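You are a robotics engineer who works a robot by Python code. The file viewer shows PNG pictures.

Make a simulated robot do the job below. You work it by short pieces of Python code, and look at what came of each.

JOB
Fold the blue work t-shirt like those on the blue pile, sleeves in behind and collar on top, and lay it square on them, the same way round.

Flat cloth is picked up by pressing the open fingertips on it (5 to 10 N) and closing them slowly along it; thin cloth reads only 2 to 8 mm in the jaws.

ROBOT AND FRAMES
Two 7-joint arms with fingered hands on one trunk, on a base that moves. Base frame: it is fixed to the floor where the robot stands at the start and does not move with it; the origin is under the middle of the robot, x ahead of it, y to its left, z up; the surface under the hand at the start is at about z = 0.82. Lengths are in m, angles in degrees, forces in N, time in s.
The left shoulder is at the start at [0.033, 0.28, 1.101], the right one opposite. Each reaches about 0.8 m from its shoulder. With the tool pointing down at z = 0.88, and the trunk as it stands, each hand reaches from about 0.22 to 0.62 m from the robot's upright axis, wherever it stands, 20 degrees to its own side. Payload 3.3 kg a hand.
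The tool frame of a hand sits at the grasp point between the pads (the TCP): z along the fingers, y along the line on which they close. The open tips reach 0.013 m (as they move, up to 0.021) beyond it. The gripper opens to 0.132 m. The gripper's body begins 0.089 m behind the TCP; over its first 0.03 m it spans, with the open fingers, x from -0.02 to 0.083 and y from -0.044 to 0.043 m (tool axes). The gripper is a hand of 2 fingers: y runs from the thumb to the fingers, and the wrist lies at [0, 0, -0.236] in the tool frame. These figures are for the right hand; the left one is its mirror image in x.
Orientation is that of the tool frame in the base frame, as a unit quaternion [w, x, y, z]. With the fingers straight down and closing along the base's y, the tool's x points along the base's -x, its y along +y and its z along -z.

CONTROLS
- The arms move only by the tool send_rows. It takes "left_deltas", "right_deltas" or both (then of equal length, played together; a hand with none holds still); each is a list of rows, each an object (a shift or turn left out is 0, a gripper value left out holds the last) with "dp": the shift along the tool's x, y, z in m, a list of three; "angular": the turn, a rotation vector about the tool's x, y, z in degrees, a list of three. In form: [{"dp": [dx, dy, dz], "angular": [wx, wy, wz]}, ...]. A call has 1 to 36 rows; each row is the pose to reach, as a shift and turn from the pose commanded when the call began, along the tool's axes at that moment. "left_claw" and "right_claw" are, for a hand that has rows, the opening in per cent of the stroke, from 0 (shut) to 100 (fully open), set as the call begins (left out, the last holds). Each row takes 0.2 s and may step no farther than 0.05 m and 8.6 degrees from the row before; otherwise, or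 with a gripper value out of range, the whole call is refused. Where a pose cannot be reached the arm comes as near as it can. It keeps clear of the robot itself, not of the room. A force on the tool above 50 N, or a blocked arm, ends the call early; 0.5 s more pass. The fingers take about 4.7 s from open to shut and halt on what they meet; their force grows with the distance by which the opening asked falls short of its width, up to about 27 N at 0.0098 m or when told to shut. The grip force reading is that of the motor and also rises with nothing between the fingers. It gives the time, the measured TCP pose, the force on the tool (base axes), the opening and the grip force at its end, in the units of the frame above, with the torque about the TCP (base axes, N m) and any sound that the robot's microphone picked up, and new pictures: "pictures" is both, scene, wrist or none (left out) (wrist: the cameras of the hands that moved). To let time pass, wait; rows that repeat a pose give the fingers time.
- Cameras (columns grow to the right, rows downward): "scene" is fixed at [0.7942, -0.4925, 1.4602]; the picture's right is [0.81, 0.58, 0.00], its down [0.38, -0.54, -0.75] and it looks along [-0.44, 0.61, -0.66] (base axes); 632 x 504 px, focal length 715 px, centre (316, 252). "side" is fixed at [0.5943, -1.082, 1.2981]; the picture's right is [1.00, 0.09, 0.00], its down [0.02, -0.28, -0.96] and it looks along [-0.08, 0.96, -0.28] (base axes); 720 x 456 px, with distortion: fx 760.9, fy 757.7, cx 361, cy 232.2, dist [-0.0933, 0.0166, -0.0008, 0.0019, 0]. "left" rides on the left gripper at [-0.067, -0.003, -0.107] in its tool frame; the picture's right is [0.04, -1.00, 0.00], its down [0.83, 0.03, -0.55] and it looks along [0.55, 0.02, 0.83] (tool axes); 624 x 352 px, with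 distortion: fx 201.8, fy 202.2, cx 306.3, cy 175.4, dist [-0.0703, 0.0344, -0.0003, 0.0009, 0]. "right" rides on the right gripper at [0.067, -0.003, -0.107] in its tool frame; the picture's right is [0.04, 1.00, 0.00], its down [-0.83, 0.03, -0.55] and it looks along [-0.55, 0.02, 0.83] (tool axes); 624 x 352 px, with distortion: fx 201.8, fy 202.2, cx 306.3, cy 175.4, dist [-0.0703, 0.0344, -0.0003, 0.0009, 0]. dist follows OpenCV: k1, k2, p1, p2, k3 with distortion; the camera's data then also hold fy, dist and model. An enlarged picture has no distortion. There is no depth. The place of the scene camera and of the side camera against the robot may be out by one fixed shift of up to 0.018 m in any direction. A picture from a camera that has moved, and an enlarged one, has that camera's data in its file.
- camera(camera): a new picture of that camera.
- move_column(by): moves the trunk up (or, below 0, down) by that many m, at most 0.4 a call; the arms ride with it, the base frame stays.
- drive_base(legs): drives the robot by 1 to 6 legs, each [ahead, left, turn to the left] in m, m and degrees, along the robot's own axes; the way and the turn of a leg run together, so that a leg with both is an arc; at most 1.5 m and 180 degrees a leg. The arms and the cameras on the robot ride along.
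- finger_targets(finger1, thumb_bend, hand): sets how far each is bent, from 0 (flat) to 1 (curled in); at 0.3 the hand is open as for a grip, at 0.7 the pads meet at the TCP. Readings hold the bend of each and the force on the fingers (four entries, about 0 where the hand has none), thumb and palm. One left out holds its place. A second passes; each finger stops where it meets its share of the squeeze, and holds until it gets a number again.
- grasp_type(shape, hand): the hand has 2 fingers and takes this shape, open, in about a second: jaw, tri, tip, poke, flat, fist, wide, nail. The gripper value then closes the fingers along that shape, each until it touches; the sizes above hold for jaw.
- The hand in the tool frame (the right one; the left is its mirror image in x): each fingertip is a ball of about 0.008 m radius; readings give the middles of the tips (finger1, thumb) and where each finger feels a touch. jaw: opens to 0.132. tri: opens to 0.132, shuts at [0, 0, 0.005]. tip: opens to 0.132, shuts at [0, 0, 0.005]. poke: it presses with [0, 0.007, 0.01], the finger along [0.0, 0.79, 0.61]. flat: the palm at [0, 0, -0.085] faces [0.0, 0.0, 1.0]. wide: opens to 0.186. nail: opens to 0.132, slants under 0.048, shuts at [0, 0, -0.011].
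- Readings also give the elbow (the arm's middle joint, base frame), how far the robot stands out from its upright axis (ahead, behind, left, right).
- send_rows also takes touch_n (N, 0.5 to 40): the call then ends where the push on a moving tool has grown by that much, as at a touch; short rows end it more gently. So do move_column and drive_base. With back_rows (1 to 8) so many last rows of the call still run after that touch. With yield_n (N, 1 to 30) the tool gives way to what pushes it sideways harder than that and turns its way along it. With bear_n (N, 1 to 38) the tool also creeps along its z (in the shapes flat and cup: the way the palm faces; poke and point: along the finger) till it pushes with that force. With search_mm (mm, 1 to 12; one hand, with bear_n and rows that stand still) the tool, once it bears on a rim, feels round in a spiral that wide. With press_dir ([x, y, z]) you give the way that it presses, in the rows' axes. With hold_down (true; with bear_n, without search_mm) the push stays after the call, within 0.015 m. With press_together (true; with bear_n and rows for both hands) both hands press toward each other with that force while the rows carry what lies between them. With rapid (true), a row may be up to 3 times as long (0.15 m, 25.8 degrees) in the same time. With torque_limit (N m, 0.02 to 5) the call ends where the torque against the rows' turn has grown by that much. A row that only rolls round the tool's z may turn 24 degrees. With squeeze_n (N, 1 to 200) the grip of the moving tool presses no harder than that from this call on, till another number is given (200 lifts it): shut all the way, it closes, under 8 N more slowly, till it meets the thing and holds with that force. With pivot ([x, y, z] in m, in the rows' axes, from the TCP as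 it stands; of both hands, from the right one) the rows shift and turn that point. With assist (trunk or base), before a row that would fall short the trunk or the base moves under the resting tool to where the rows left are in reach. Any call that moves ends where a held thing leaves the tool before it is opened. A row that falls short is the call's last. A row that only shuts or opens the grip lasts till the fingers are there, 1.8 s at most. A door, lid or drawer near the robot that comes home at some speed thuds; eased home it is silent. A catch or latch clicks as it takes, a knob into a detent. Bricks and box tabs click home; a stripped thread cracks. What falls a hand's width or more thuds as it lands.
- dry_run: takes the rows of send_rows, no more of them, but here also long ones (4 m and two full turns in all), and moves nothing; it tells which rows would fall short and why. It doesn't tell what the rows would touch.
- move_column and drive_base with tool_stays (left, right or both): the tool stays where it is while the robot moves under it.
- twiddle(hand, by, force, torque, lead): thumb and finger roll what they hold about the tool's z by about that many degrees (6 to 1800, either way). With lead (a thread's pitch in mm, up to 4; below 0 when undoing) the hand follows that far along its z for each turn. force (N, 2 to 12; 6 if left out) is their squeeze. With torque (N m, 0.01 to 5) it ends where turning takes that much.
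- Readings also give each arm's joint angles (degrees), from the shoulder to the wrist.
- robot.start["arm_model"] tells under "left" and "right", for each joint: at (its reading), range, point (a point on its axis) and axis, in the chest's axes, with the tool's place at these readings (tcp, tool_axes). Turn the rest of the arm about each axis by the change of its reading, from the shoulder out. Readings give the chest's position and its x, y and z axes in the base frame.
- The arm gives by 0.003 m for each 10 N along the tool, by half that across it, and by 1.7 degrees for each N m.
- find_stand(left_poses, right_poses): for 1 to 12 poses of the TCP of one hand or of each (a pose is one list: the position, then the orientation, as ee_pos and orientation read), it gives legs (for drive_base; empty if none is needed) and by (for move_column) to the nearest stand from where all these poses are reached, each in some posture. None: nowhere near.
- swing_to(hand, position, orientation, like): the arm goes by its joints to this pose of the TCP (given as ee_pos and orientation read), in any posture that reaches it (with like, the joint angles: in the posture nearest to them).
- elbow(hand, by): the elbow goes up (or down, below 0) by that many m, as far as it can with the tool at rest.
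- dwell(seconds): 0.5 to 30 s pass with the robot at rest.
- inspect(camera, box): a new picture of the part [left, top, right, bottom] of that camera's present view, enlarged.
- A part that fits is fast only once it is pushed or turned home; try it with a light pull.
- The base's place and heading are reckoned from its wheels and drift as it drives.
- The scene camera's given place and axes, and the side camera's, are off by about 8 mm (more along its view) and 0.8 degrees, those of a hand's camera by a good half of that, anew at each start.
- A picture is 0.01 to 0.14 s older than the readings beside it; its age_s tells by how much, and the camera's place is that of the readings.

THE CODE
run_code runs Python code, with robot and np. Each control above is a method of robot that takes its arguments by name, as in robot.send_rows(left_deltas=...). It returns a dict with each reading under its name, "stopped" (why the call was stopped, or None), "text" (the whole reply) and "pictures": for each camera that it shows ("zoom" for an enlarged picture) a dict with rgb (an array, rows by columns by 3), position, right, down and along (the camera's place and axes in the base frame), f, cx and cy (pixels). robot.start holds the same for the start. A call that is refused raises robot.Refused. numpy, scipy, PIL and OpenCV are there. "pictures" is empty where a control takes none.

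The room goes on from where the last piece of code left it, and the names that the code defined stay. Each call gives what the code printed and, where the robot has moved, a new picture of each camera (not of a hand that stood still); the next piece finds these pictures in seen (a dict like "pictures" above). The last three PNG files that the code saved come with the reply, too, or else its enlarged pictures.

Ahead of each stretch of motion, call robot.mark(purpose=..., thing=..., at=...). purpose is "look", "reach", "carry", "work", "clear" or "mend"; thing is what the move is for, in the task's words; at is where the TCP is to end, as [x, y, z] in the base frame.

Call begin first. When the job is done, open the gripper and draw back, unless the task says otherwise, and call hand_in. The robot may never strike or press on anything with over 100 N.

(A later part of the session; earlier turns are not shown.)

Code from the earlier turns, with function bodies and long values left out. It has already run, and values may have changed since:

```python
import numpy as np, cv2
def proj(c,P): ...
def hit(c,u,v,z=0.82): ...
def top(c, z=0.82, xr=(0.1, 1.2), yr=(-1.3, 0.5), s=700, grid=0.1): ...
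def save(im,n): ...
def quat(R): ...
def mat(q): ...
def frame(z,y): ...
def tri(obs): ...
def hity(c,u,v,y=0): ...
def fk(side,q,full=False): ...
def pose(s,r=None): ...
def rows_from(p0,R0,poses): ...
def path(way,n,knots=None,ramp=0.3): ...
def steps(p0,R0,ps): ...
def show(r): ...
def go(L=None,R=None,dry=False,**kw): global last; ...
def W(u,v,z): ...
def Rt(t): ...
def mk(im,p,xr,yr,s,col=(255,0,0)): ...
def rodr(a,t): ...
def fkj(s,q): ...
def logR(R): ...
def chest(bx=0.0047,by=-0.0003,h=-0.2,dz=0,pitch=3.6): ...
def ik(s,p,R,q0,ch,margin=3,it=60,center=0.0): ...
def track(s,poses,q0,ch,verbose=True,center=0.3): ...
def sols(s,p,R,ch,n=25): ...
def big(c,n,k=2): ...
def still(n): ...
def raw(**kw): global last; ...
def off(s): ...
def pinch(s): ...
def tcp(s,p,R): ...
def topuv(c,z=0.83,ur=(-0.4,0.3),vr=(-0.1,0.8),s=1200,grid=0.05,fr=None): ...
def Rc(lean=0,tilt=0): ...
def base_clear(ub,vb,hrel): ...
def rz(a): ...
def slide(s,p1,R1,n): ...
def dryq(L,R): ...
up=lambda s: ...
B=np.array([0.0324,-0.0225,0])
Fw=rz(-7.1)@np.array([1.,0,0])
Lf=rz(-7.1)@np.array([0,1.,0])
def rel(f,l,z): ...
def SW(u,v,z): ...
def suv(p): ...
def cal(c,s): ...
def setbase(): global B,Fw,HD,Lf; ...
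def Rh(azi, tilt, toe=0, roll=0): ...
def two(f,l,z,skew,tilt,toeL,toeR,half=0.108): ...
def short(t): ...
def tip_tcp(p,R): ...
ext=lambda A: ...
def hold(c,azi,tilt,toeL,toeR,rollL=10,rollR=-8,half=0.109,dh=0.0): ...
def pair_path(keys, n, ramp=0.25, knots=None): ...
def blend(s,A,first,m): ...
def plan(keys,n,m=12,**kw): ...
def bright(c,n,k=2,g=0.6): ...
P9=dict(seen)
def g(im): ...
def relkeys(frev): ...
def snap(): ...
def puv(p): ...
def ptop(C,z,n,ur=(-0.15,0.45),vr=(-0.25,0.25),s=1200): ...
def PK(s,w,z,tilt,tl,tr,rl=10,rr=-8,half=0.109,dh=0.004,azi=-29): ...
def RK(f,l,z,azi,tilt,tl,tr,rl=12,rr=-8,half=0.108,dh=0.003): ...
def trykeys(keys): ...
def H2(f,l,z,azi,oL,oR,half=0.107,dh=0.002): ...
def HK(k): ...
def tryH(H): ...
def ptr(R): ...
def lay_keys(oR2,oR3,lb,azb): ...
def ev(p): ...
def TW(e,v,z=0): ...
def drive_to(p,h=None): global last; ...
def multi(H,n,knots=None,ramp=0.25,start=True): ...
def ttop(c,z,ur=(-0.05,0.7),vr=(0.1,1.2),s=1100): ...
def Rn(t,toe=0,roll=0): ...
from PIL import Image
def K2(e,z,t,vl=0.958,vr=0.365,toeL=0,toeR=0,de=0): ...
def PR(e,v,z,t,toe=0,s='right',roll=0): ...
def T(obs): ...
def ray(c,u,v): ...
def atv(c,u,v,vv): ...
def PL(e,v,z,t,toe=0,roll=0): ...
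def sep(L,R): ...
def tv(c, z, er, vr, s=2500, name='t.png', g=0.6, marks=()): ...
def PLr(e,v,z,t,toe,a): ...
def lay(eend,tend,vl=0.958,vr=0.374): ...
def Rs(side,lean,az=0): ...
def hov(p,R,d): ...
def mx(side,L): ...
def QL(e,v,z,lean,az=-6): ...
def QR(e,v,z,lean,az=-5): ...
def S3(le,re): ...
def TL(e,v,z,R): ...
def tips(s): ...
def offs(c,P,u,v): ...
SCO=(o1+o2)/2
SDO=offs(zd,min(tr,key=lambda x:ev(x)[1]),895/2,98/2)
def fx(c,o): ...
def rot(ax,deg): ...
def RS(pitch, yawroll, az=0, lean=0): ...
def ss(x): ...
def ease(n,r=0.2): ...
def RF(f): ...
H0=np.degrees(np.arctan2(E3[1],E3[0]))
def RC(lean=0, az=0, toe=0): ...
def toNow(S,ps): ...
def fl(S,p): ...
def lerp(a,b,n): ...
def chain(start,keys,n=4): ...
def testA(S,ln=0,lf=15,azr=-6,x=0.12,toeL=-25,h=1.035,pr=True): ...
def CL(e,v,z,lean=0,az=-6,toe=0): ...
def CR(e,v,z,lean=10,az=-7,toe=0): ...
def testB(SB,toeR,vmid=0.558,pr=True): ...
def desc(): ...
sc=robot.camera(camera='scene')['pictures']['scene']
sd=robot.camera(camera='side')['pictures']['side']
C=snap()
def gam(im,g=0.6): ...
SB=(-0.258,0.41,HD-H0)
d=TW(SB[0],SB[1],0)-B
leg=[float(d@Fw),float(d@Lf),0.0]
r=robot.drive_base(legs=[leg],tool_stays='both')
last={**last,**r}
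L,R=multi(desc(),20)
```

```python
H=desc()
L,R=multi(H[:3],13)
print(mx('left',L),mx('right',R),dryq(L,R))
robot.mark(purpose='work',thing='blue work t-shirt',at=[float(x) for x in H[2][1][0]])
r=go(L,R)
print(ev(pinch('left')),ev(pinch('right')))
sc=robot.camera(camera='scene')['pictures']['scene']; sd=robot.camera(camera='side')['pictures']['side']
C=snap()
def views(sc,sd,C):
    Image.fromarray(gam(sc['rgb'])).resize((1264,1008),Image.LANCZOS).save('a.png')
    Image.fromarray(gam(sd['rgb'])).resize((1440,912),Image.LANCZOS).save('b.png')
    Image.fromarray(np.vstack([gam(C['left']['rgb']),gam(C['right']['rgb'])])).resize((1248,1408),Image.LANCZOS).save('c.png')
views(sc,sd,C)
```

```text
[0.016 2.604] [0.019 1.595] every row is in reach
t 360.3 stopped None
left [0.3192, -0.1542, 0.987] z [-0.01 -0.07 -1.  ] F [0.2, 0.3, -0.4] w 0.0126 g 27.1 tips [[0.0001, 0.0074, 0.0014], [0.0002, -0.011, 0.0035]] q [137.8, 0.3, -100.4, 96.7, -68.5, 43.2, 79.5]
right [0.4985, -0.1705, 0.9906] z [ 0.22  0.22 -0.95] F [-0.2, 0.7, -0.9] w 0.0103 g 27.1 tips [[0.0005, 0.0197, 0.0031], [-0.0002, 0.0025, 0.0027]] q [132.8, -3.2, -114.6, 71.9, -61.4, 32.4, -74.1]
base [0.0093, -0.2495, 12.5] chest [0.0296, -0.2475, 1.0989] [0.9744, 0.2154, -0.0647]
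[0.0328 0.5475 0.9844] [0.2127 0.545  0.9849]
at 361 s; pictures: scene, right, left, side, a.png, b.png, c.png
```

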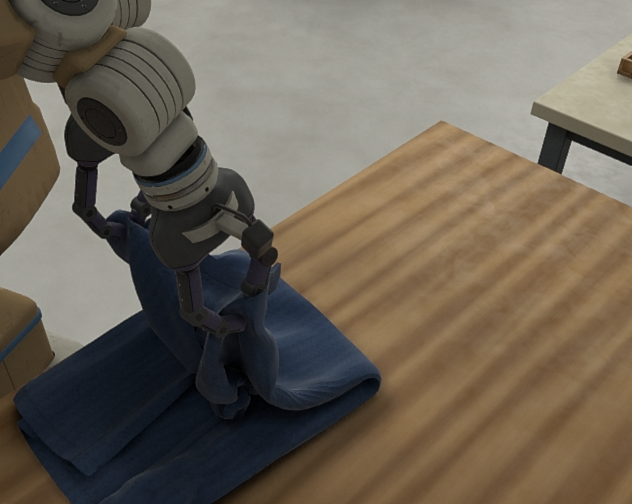

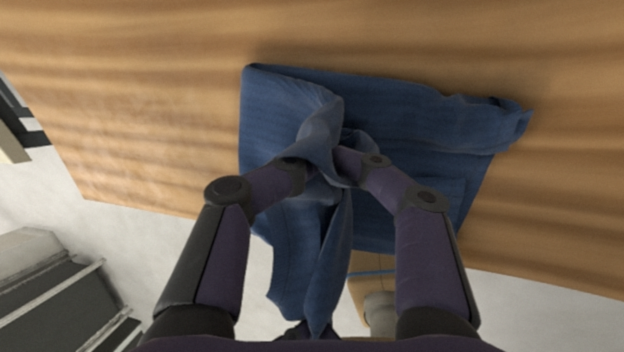

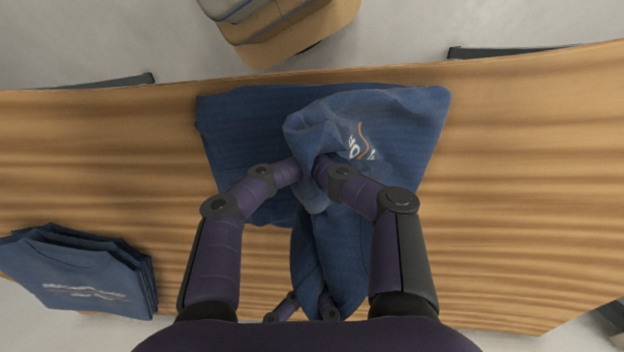

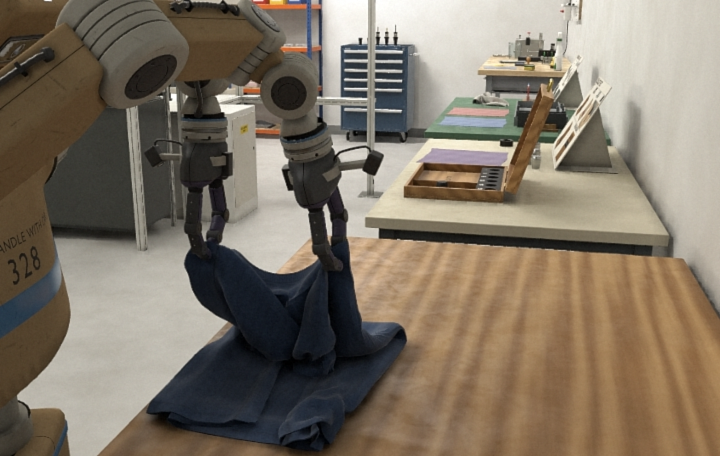

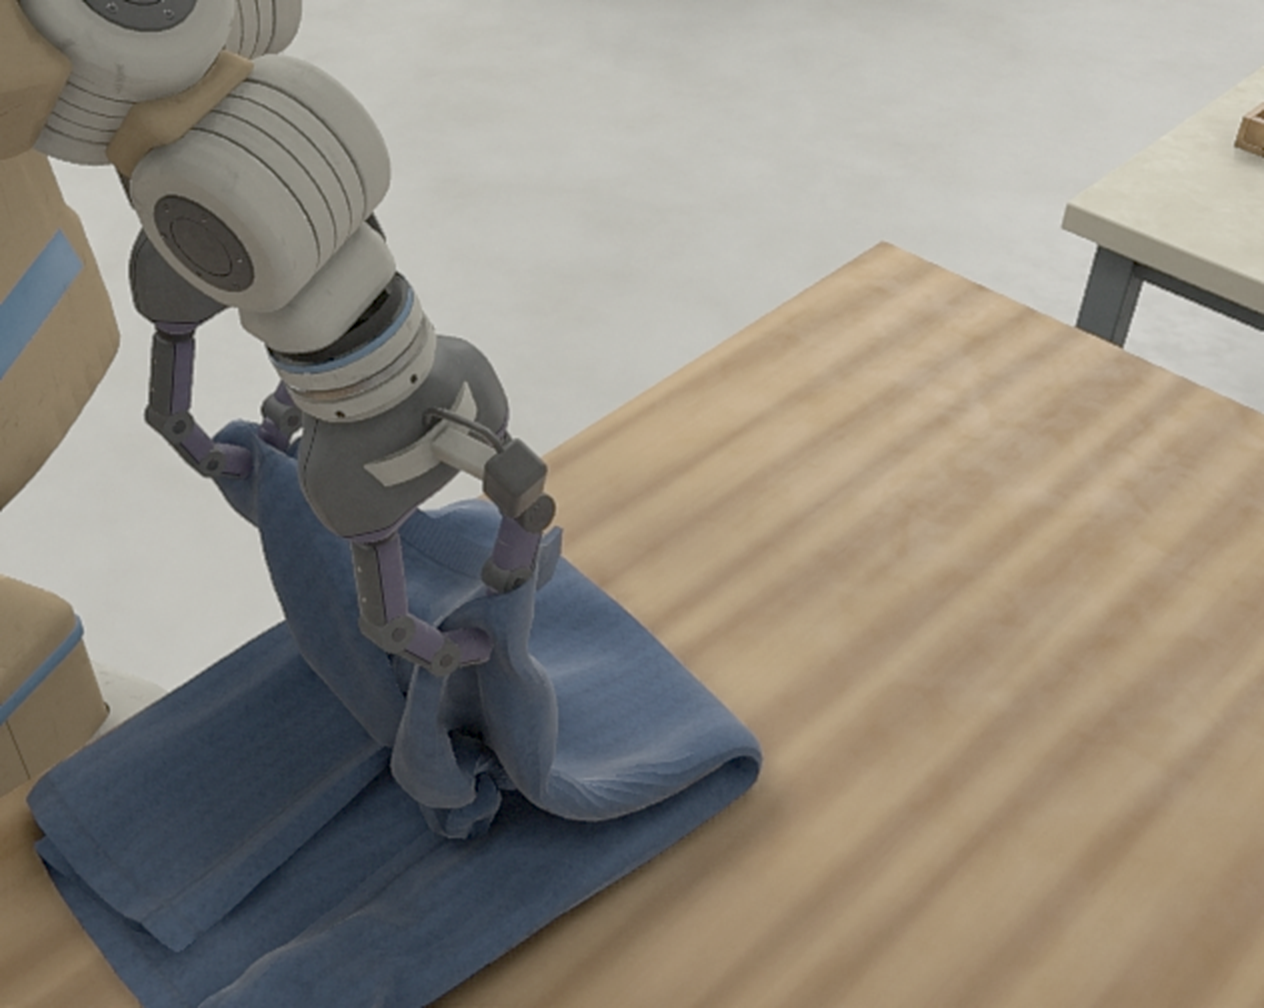

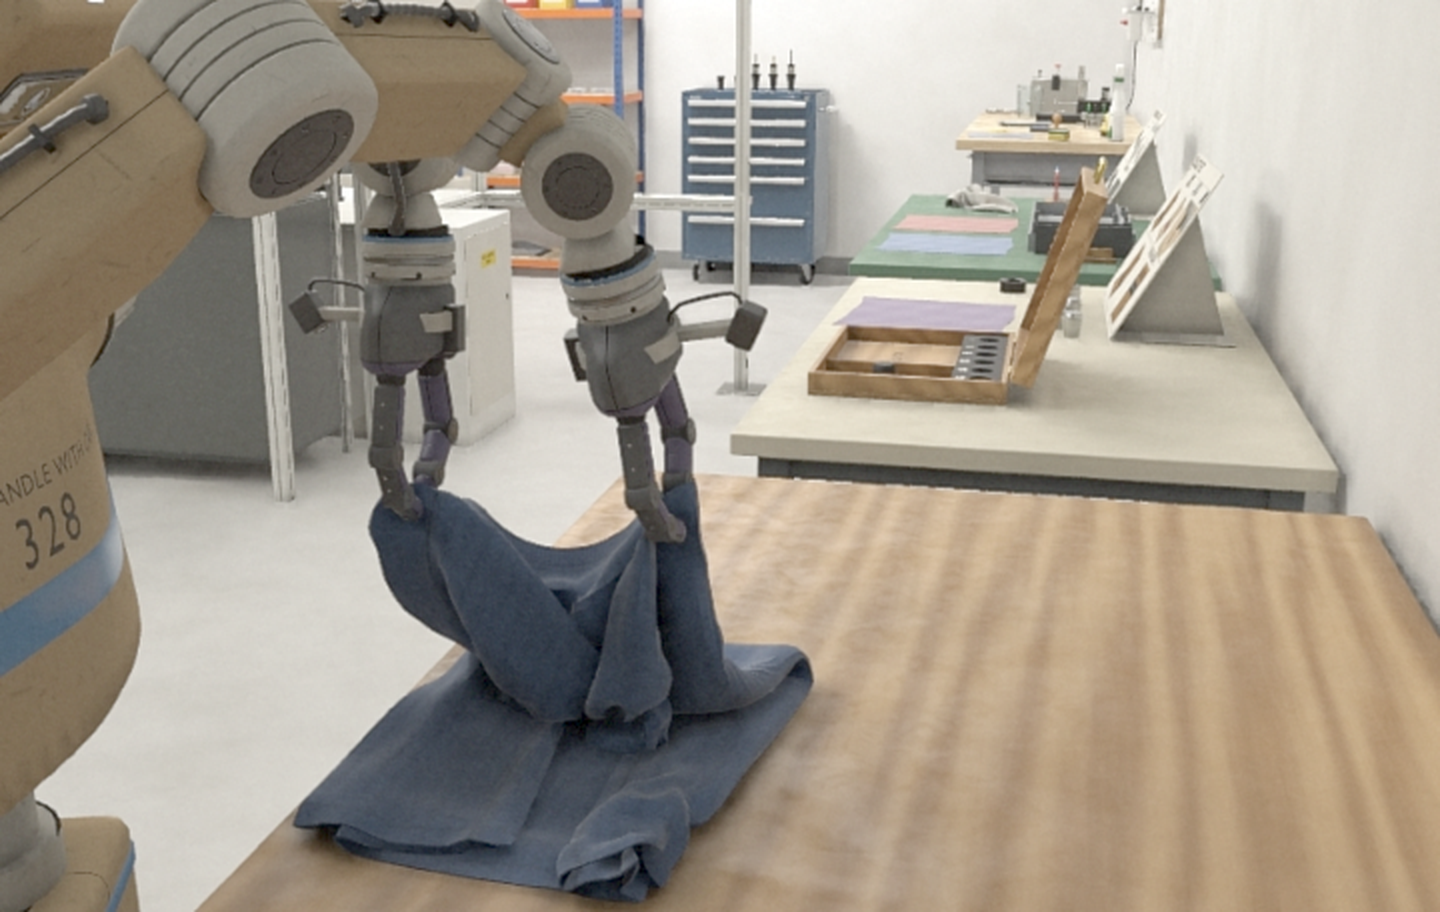

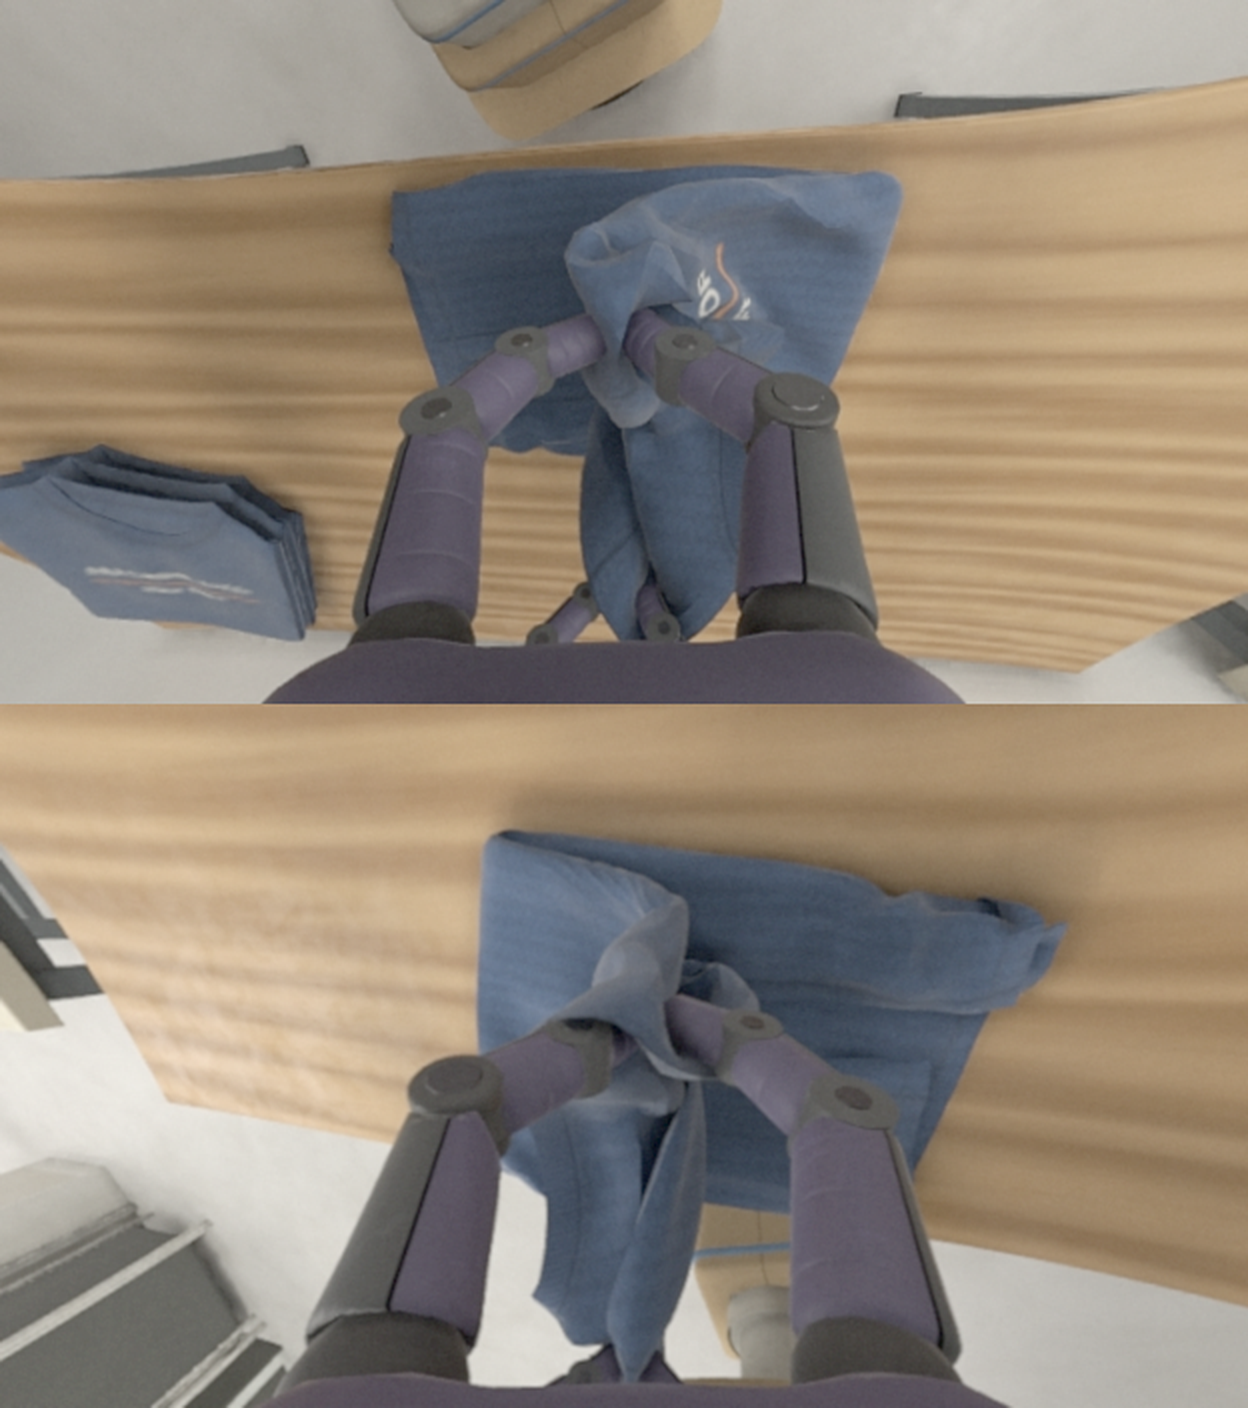

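```python
a=tv(C['left'],0.832,(-0.05,0.35),(0.30,0.80),s=1800,name='x1.png')
b=tv(C['right'],0.832,(-0.05,0.35),(0.30,0.80),s=1800,name='x2.png')
c=tv(fx(sc,SCO),0.832,(-0.05,0.35),(0.30,0.80),s=1800,name='x3.png')
Image.fromarray(np.hstack([a,b])).save('a.png'); Image.fromarray(c).save('b.png')
import os
for f in ['x1.png','x2.png','x3.png']: os.remove(f)
```

```text
at 361 s; pictures: a.png, b.png
```

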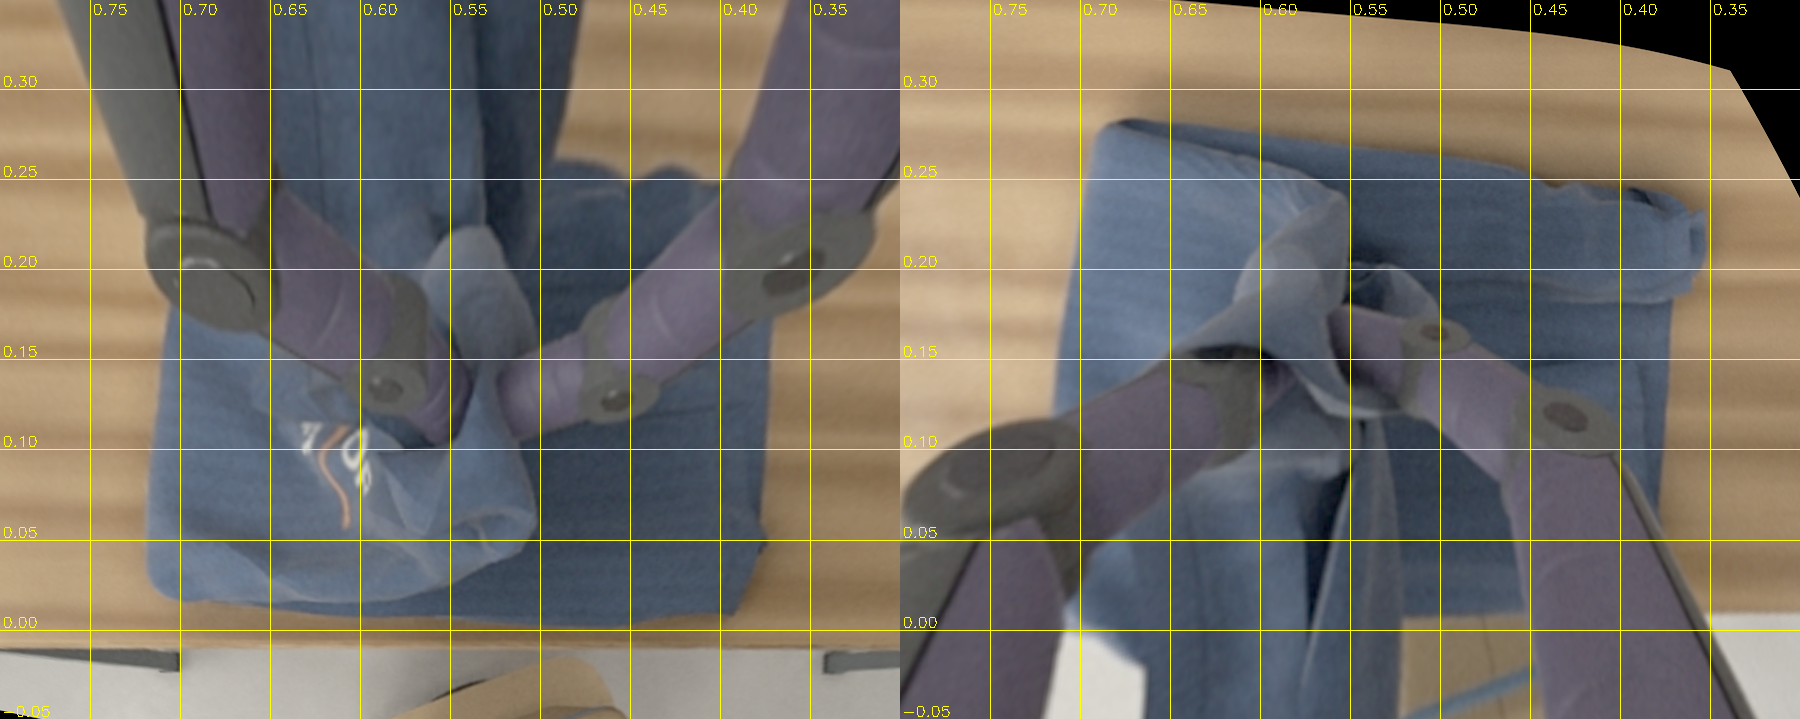

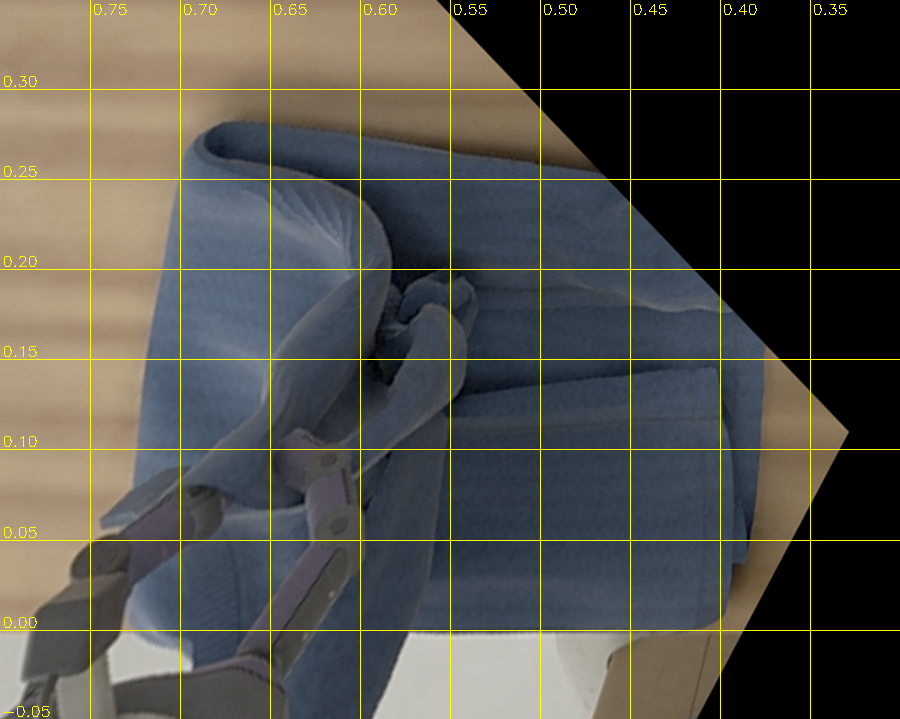

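```python
H=[(CL(0.027,0.497,0.928,0,-3,-4),CR(0.232,0.494,0.928,10,-3,11)),
   (CL(0.022,0.454,0.880,0,-4,-9),CR(0.238,0.450,0.880,10,-4,8))]
L,R=multi(H,11)
print(mx('left',L),mx('right',R),dryq(L,R))
robot.mark(purpose='work',thing='blue work t-shirt',at=[float(x) for x in H[-1][1][0]])
r=go(L,R)
print(ev(pinch('left')),ev(pinch('right')))
def look():
    global sc,sd,C
    sc=robot.camera(camera='scene')['pictures']['scene']; sd=robot.camera(camera='side')['pictures']['side']; C=snap()
look(); views(sc,sd,C)
```

```text
[0.016 1.237] [0.016 0.879] every row is in reach
t 363.2 stopped None
left [0.294, -0.2458, 0.8826] z [-0.03 -0.15 -0.99] F [0.4, 0.5, -0.2] w 0.0126 g 26.7 tips [[0.0001, 0.0074, 0.0014], [0.0002, -0.011, 0.0035]] q [123.1, -11.7, -100.5, 97.9, -59.2, 26.3, 91.7]
right [0.5104, -0.268, 0.8843] z [ 0.2   0.1  -0.98] F [-0.2, 0.6, -0.1] w 0.0103 g 26.6 tips [[0.0005, 0.0197, 0.0031], [-0.0002, 0.0025, 0.0027]] q [124.1, 8.4, -120.1, 88.8, -60.0, 19.0, -73.4]
base [0.0093, -0.2495, 12.5] chest [0.0299, -0.2482, 1.0982] [0.9743, 0.2155, -0.0651]
[0.0208 0.453  0.8799] [0.2378 0.4495 0.88  ]
at 363 s; pictures: scene, right, left, side, a.png, b.png, c.png
```

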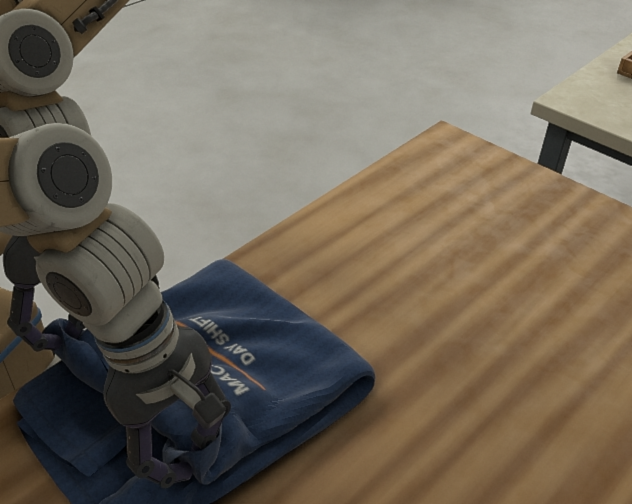

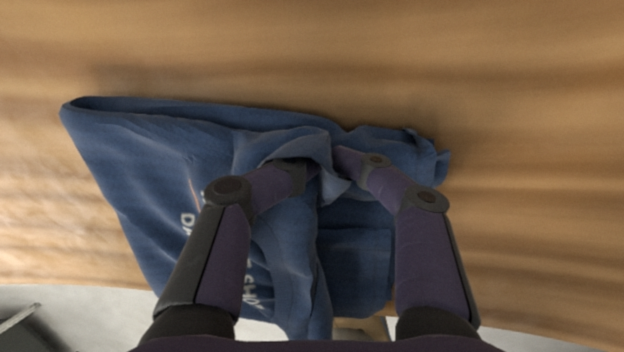

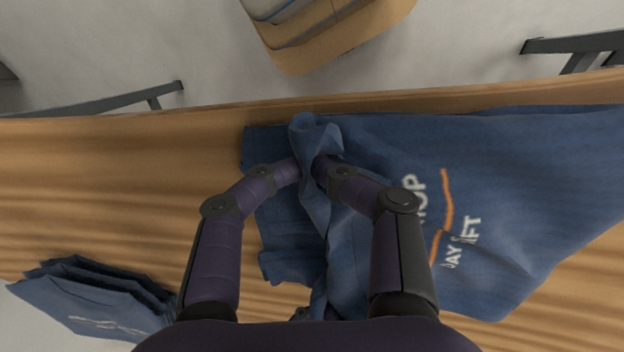

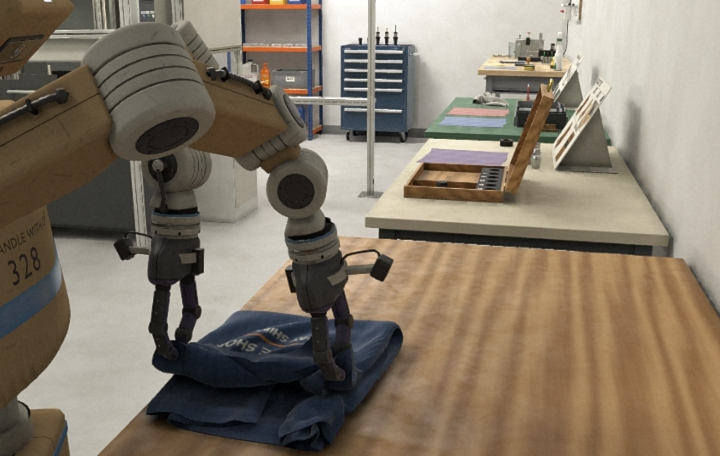

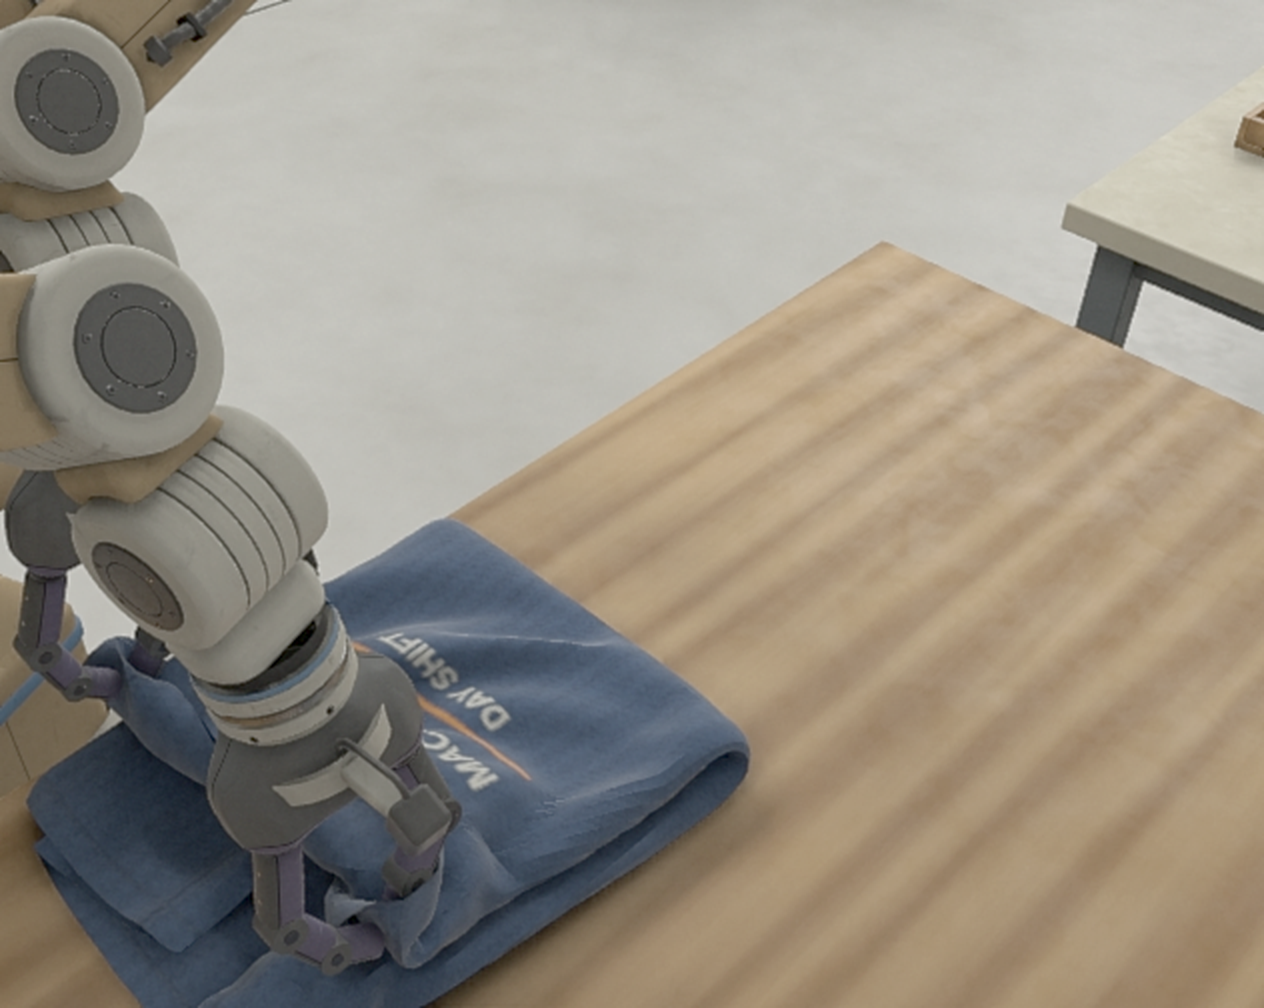

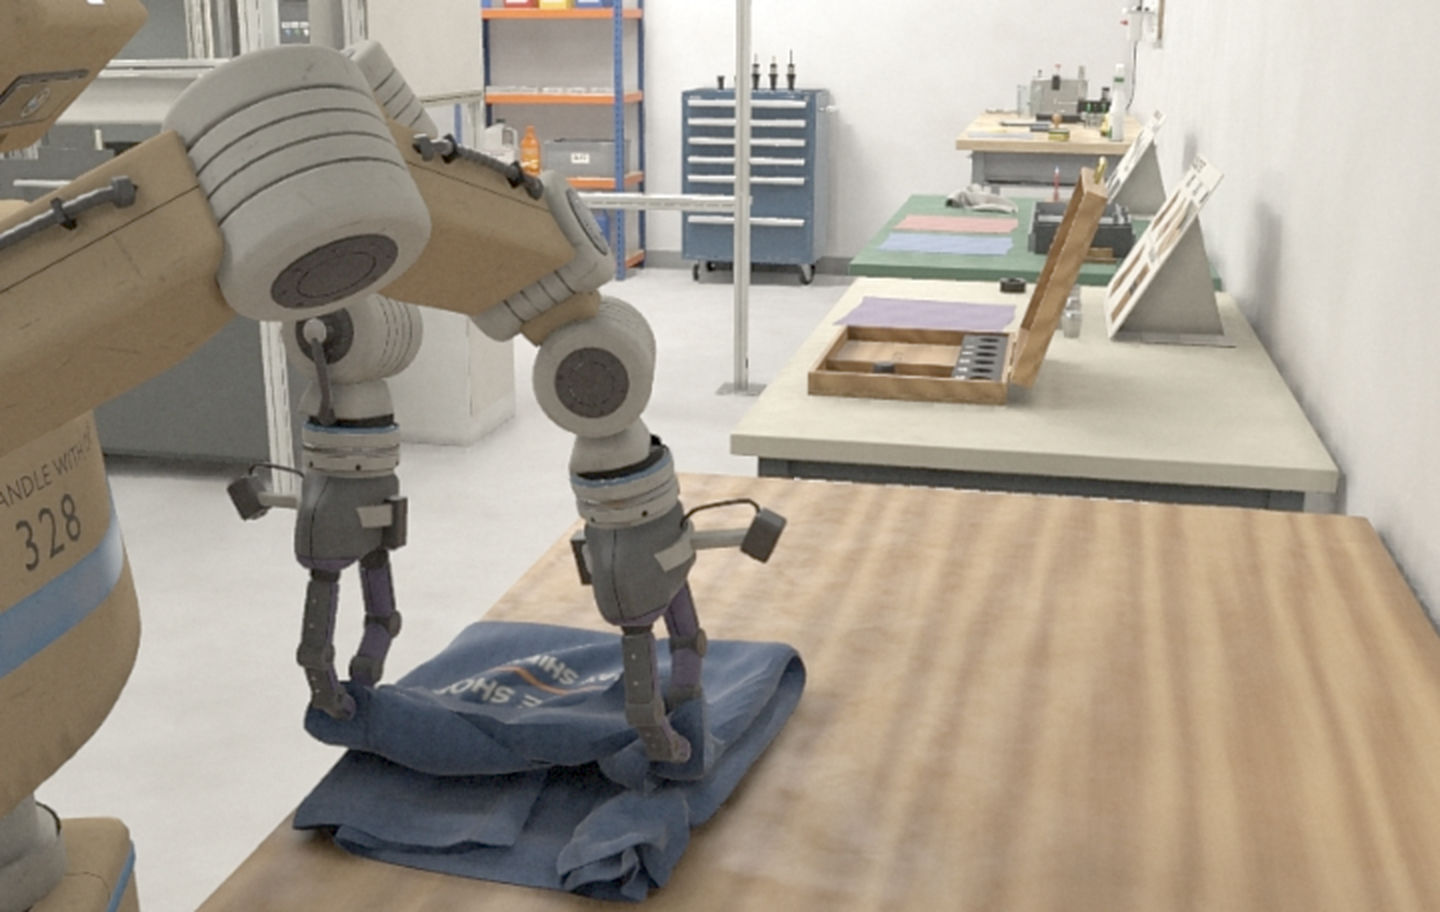

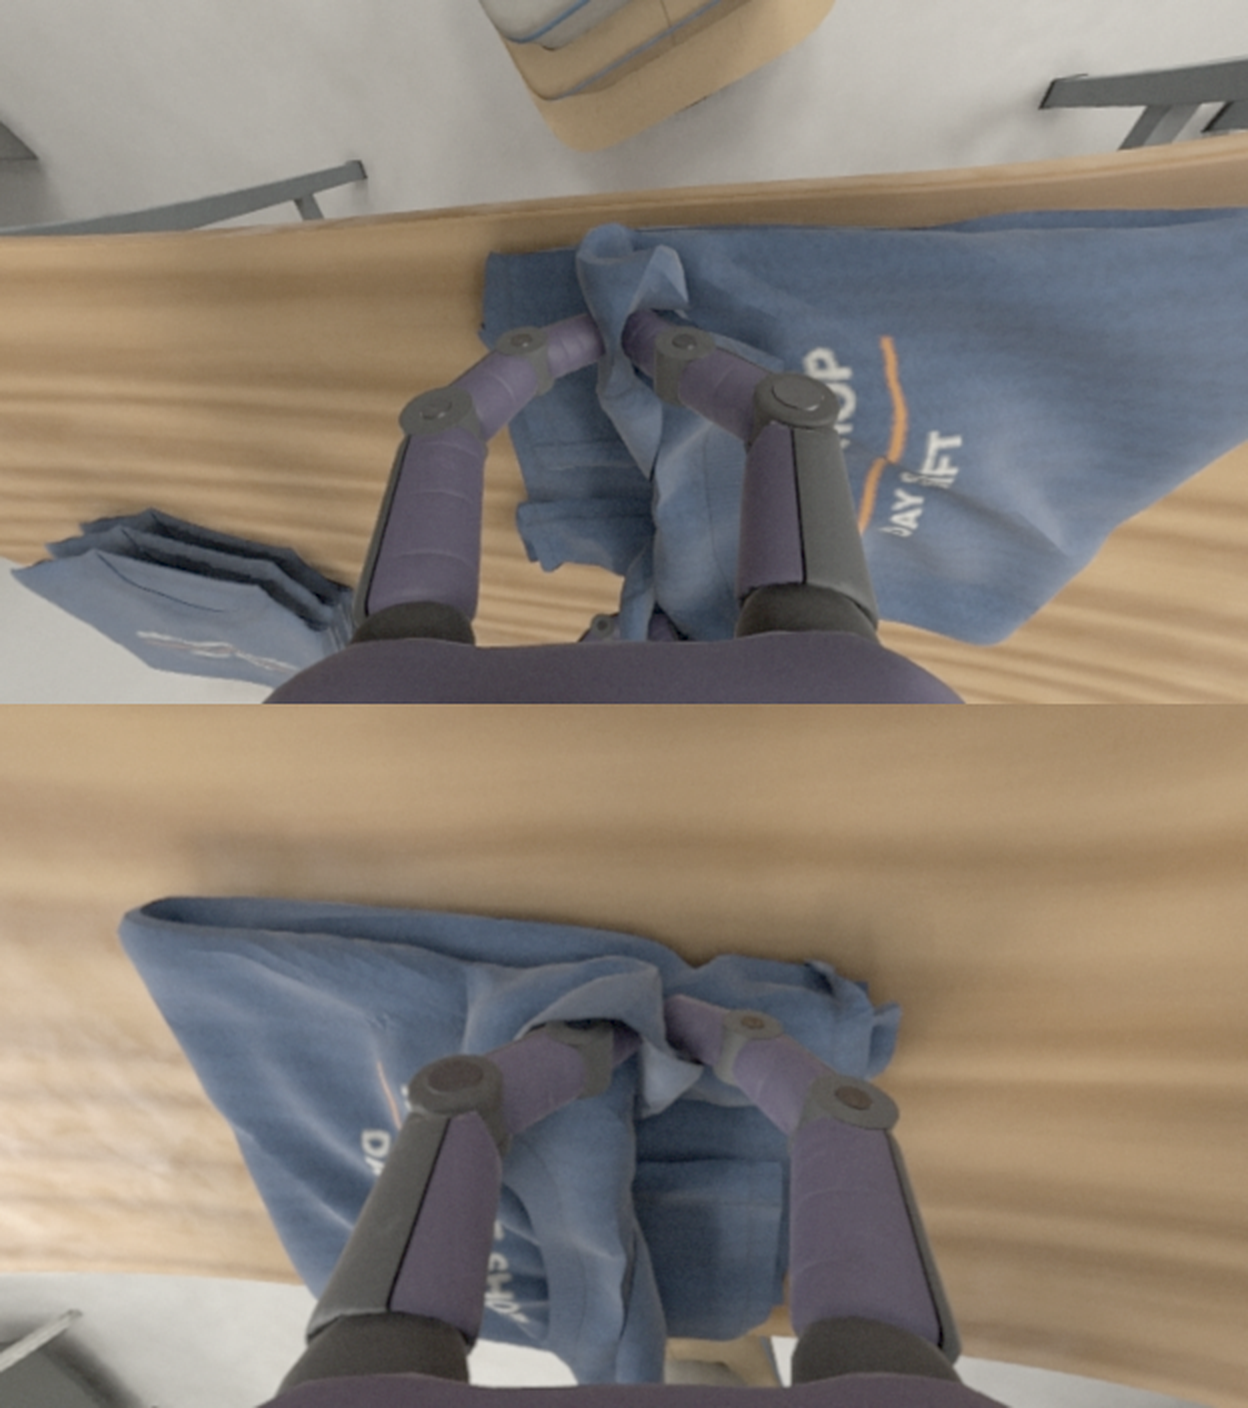

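```python
def tops(z,er=(-0.05,0.35),vr=(0.28,0.78),s=1800,zs=None):
    a=tv(C['left'],z,er,vr,s=s,name='x1.png'); b=tv(C['right'],z,er,vr,s=s,name='x1.png'); c=tv(fx(sc,SCO),zs or z,er,vr,s=s,name='x1.png'); os.remove('x1.png')
    Image.fromarray(np.hstack([a,b])).save('a.png'); Image.fromarray(c).save('b.png')
tops(0.84)
```

```text
at 363 s; pictures: a.png, b.png
```

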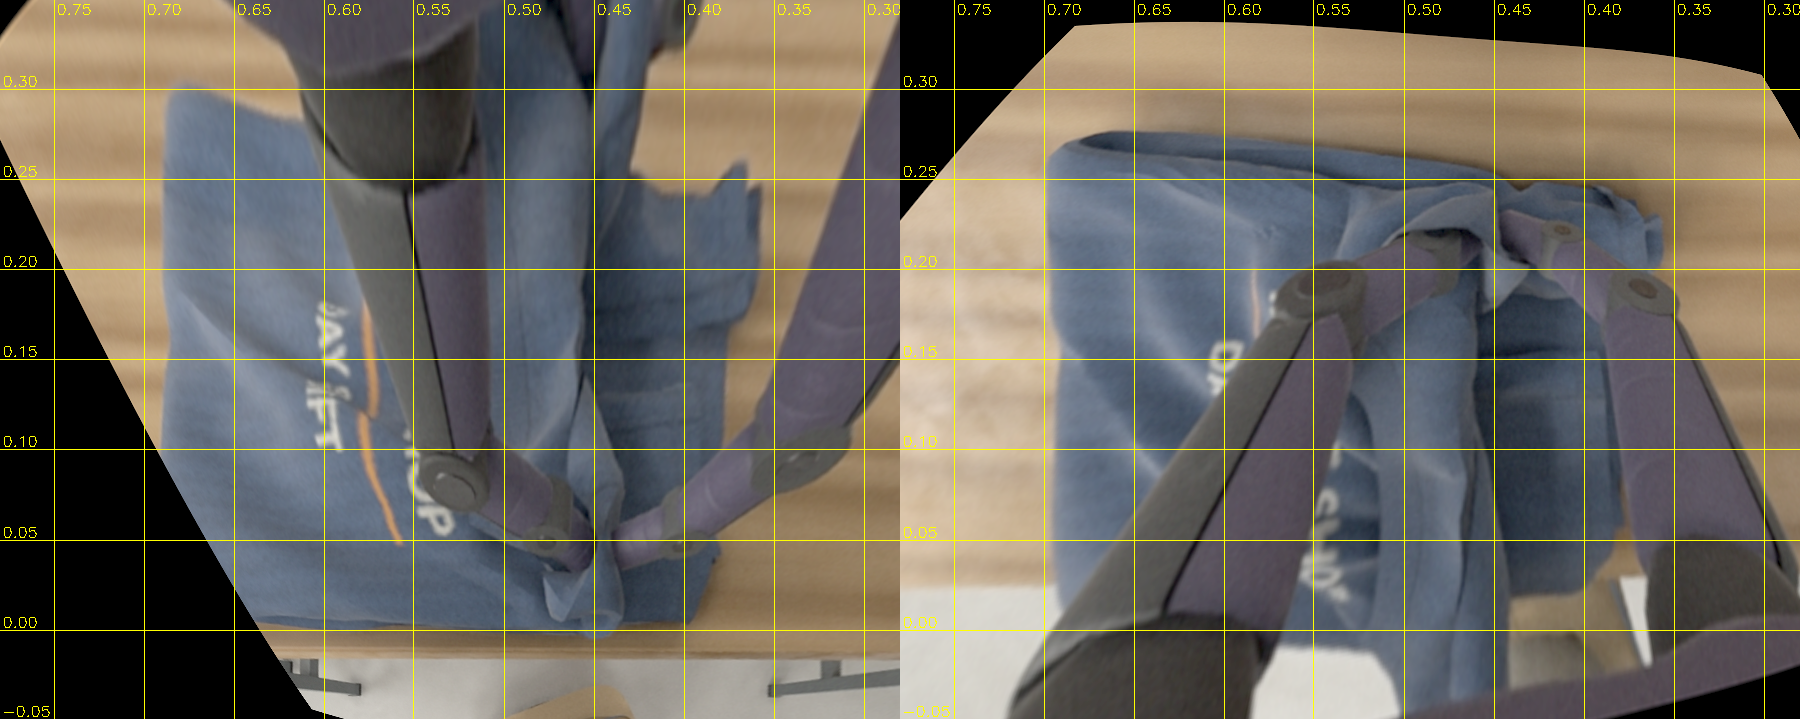

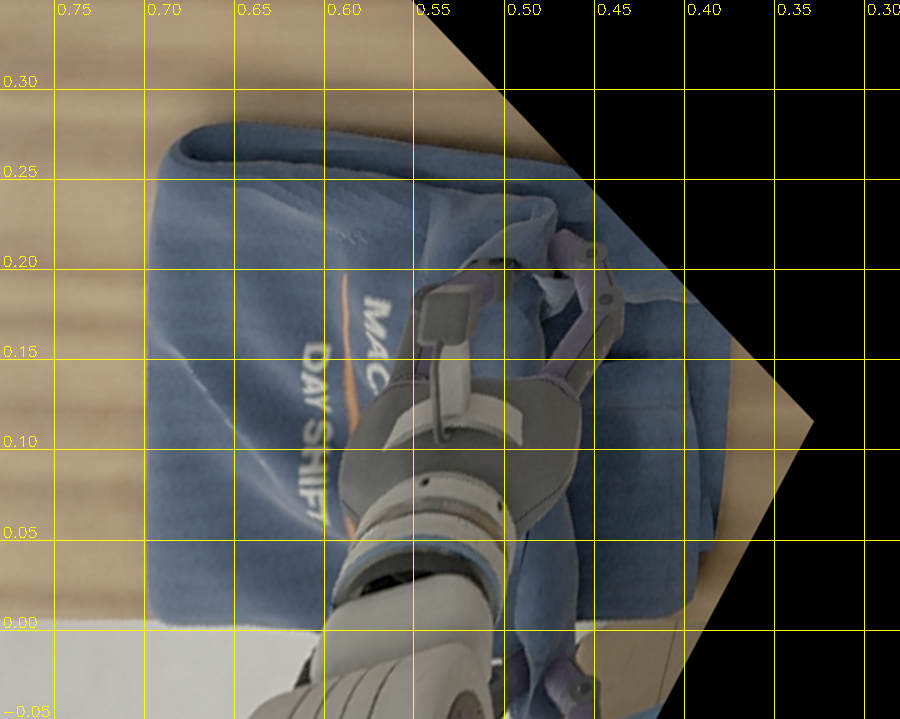

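```python
import glob
print(sorted(glob.glob('*.png'),key=os.path.getmtime)[-60:])
cands=[k for k,v in globals().items() if isinstance(v,dict) and ('left' in v and isinstance(v.get('left'),dict) and 'rgb' in v['left'])]
for k in cands:
    v=globals()[k]; print(k,np.round(ev(np.array(v['left']['position'])),2), np.round(ev(np.array(v['right']['position'])),2) if 'right' in v else None)
```

```text
['r0.png', 't3.png', 'right.png', 'left.png', 's0.png', 's1.png', 'l.png', 'z3.png', 't2.png', 'z0.png', 'z1.png', 'z2.png', 'r.png', 't0.png', 't1.png', 'c.png', 'a.png', 'b.png']
seen [-0.04  0.48  0.99] [0.28 0.44 1.  ]
C [-0.05  0.48  0.99] [0.27 0.45 1.  ]
P1 [0.07 0.71 1.2 ] [0.02 0.44 1.16]
P2 [0.22 1.02 0.98] [0.23 0.27 0.98]
P3 [0.09 1.02 1.37] [0.11 0.26 1.38]
P4 [0.36 1.03 1.13] [0.39 0.27 1.14]
P5 [0.14 1.03 0.94] [0.17 0.26 0.94]
P6 [0.31 0.71 1.05] [0.   0.63 1.02]
P7 [0.32 0.96 1.05] [0.01 0.88 1.02]
P8 [0.14 1.1  1.59] [0.11 0.68 1.56]
P9 [0.16 0.26 1.6 ] [ 0.12 -0.16  1.56]
P10 [0.29 0.16 1.6 ] [ 0.15 -0.24  1.57]
P11 [0.41 0.17 1.41] [ 0.28 -0.23  1.38]
P12 [0.33 0.76 1.14] [-0.    0.7   1.09]
P13 [0.32 0.96 1.06] [-0.01  0.9   1.01]
P14 [0.3  1.02 1.01] [0.3  0.28 1.02]
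C0 [0.17 0.85 0.97] [0.19 0.46 0.97]
at 363 s; pictures: none, as the robot has not moved
```

```python
ptop(P9,0.868,'a.png',ur=(-0.1,0.45),vr=(-0.22,0.22),s=1600)
```

```text
at 363 s; pictures: a.png
```

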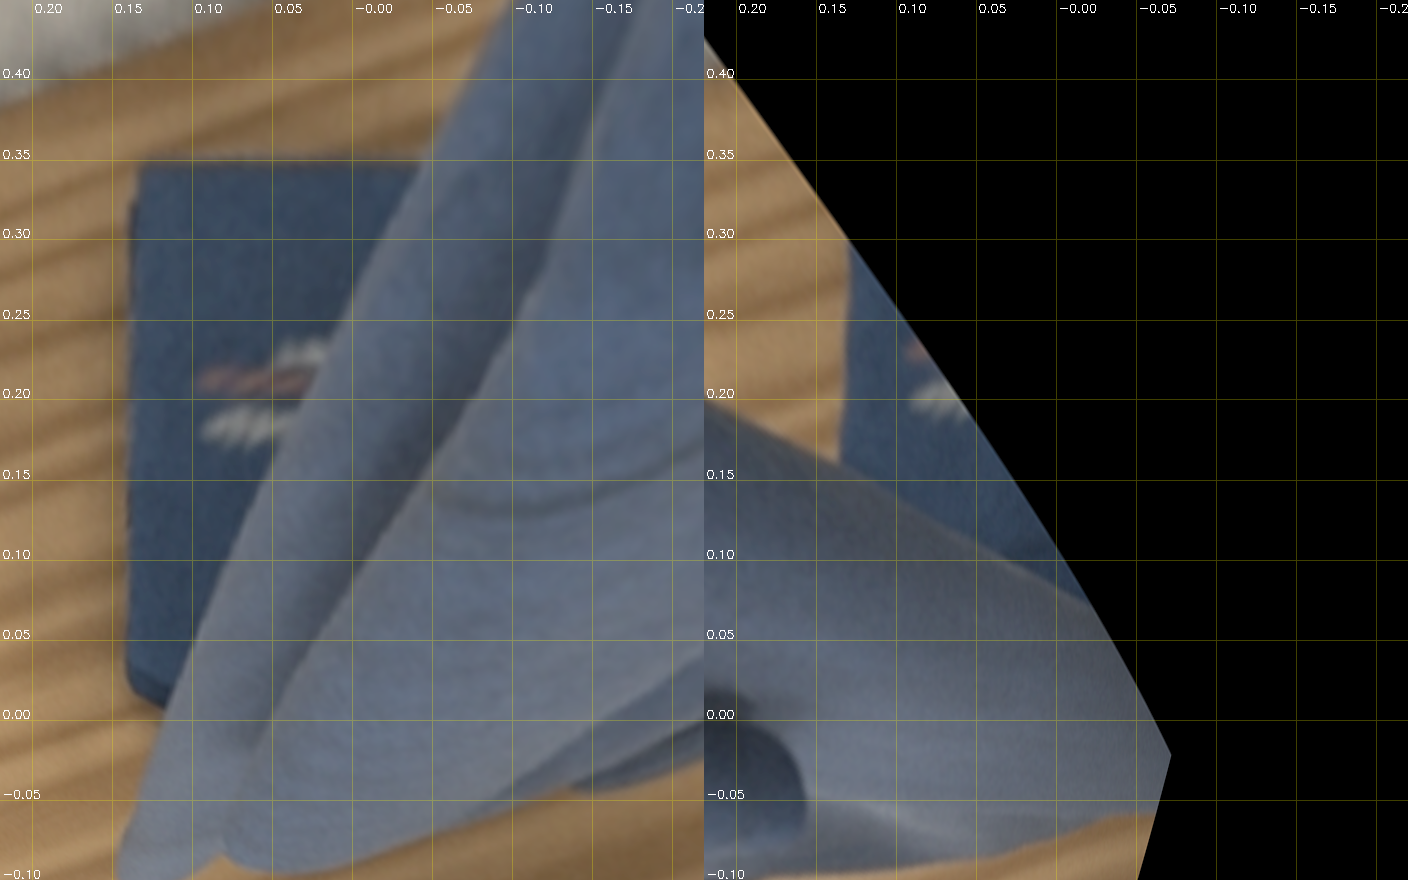

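```python
S_=fx(sc,SCO); D_=fx(sd,SDO)
print('orange far end',T([(S_,265,389),(C['right'],190,179)]))
print('orange far end',T([(S_,265,389),(D_,294,346)]))
print('orange near end',T([(C['left'],443.5,168.5),(S_,174,320)]))
print('far fold corner',T([(S_,372,377),(C['right'],61,109),(D_,401,330)]))
print('near fold corner',T([(S_,222,260),(D_,240,311)]))
print('near hem corner',T([(S_,14,399),(D_,147,412),(C['left'],244,126)]))
z1=robot.inspect(camera='side',box=[130,290,430,456])['pictures']['zoom']
z2=robot.inspect(camera='scene',box=[0,240,390,504])['pictures']['zoom']
Image.fromarray(gam(z1['rgb'],0.55)).resize((1500,int(1500*z1['rgb'].shape[0]/z1['rgb'].shape[1])),Image.LANCZOS).save('a.png')
Image.fromarray(gam(z2['rgb'],0.55)).resize((1400,int(1400*z2['rgb'].shape[0]/z2['rgb'].shape[1])),Image.LANCZOS).save('b.png')
```

```text
orange far end (array([0.192, 0.594, 0.828]), array([0.002, 0.002]))
orange far end (array([0.153, 0.604, 0.821]), array([0.028, 0.028]))
orange near end (array([0.051, 0.572, 0.839]), array([0.011, 0.011]))
far fold corner (array([0.268, 0.681, 0.842]), array([0.003, 0.005, 0.002]))
near fold corner (array([0.012, 0.689, 0.843]), array([0.001, 0.001]))
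near hem corner (array([0.008, 0.395, 0.83 ]), array([0.004, 0.002, 0.004]))
at 363 s; pictures: a.png, b.png
```

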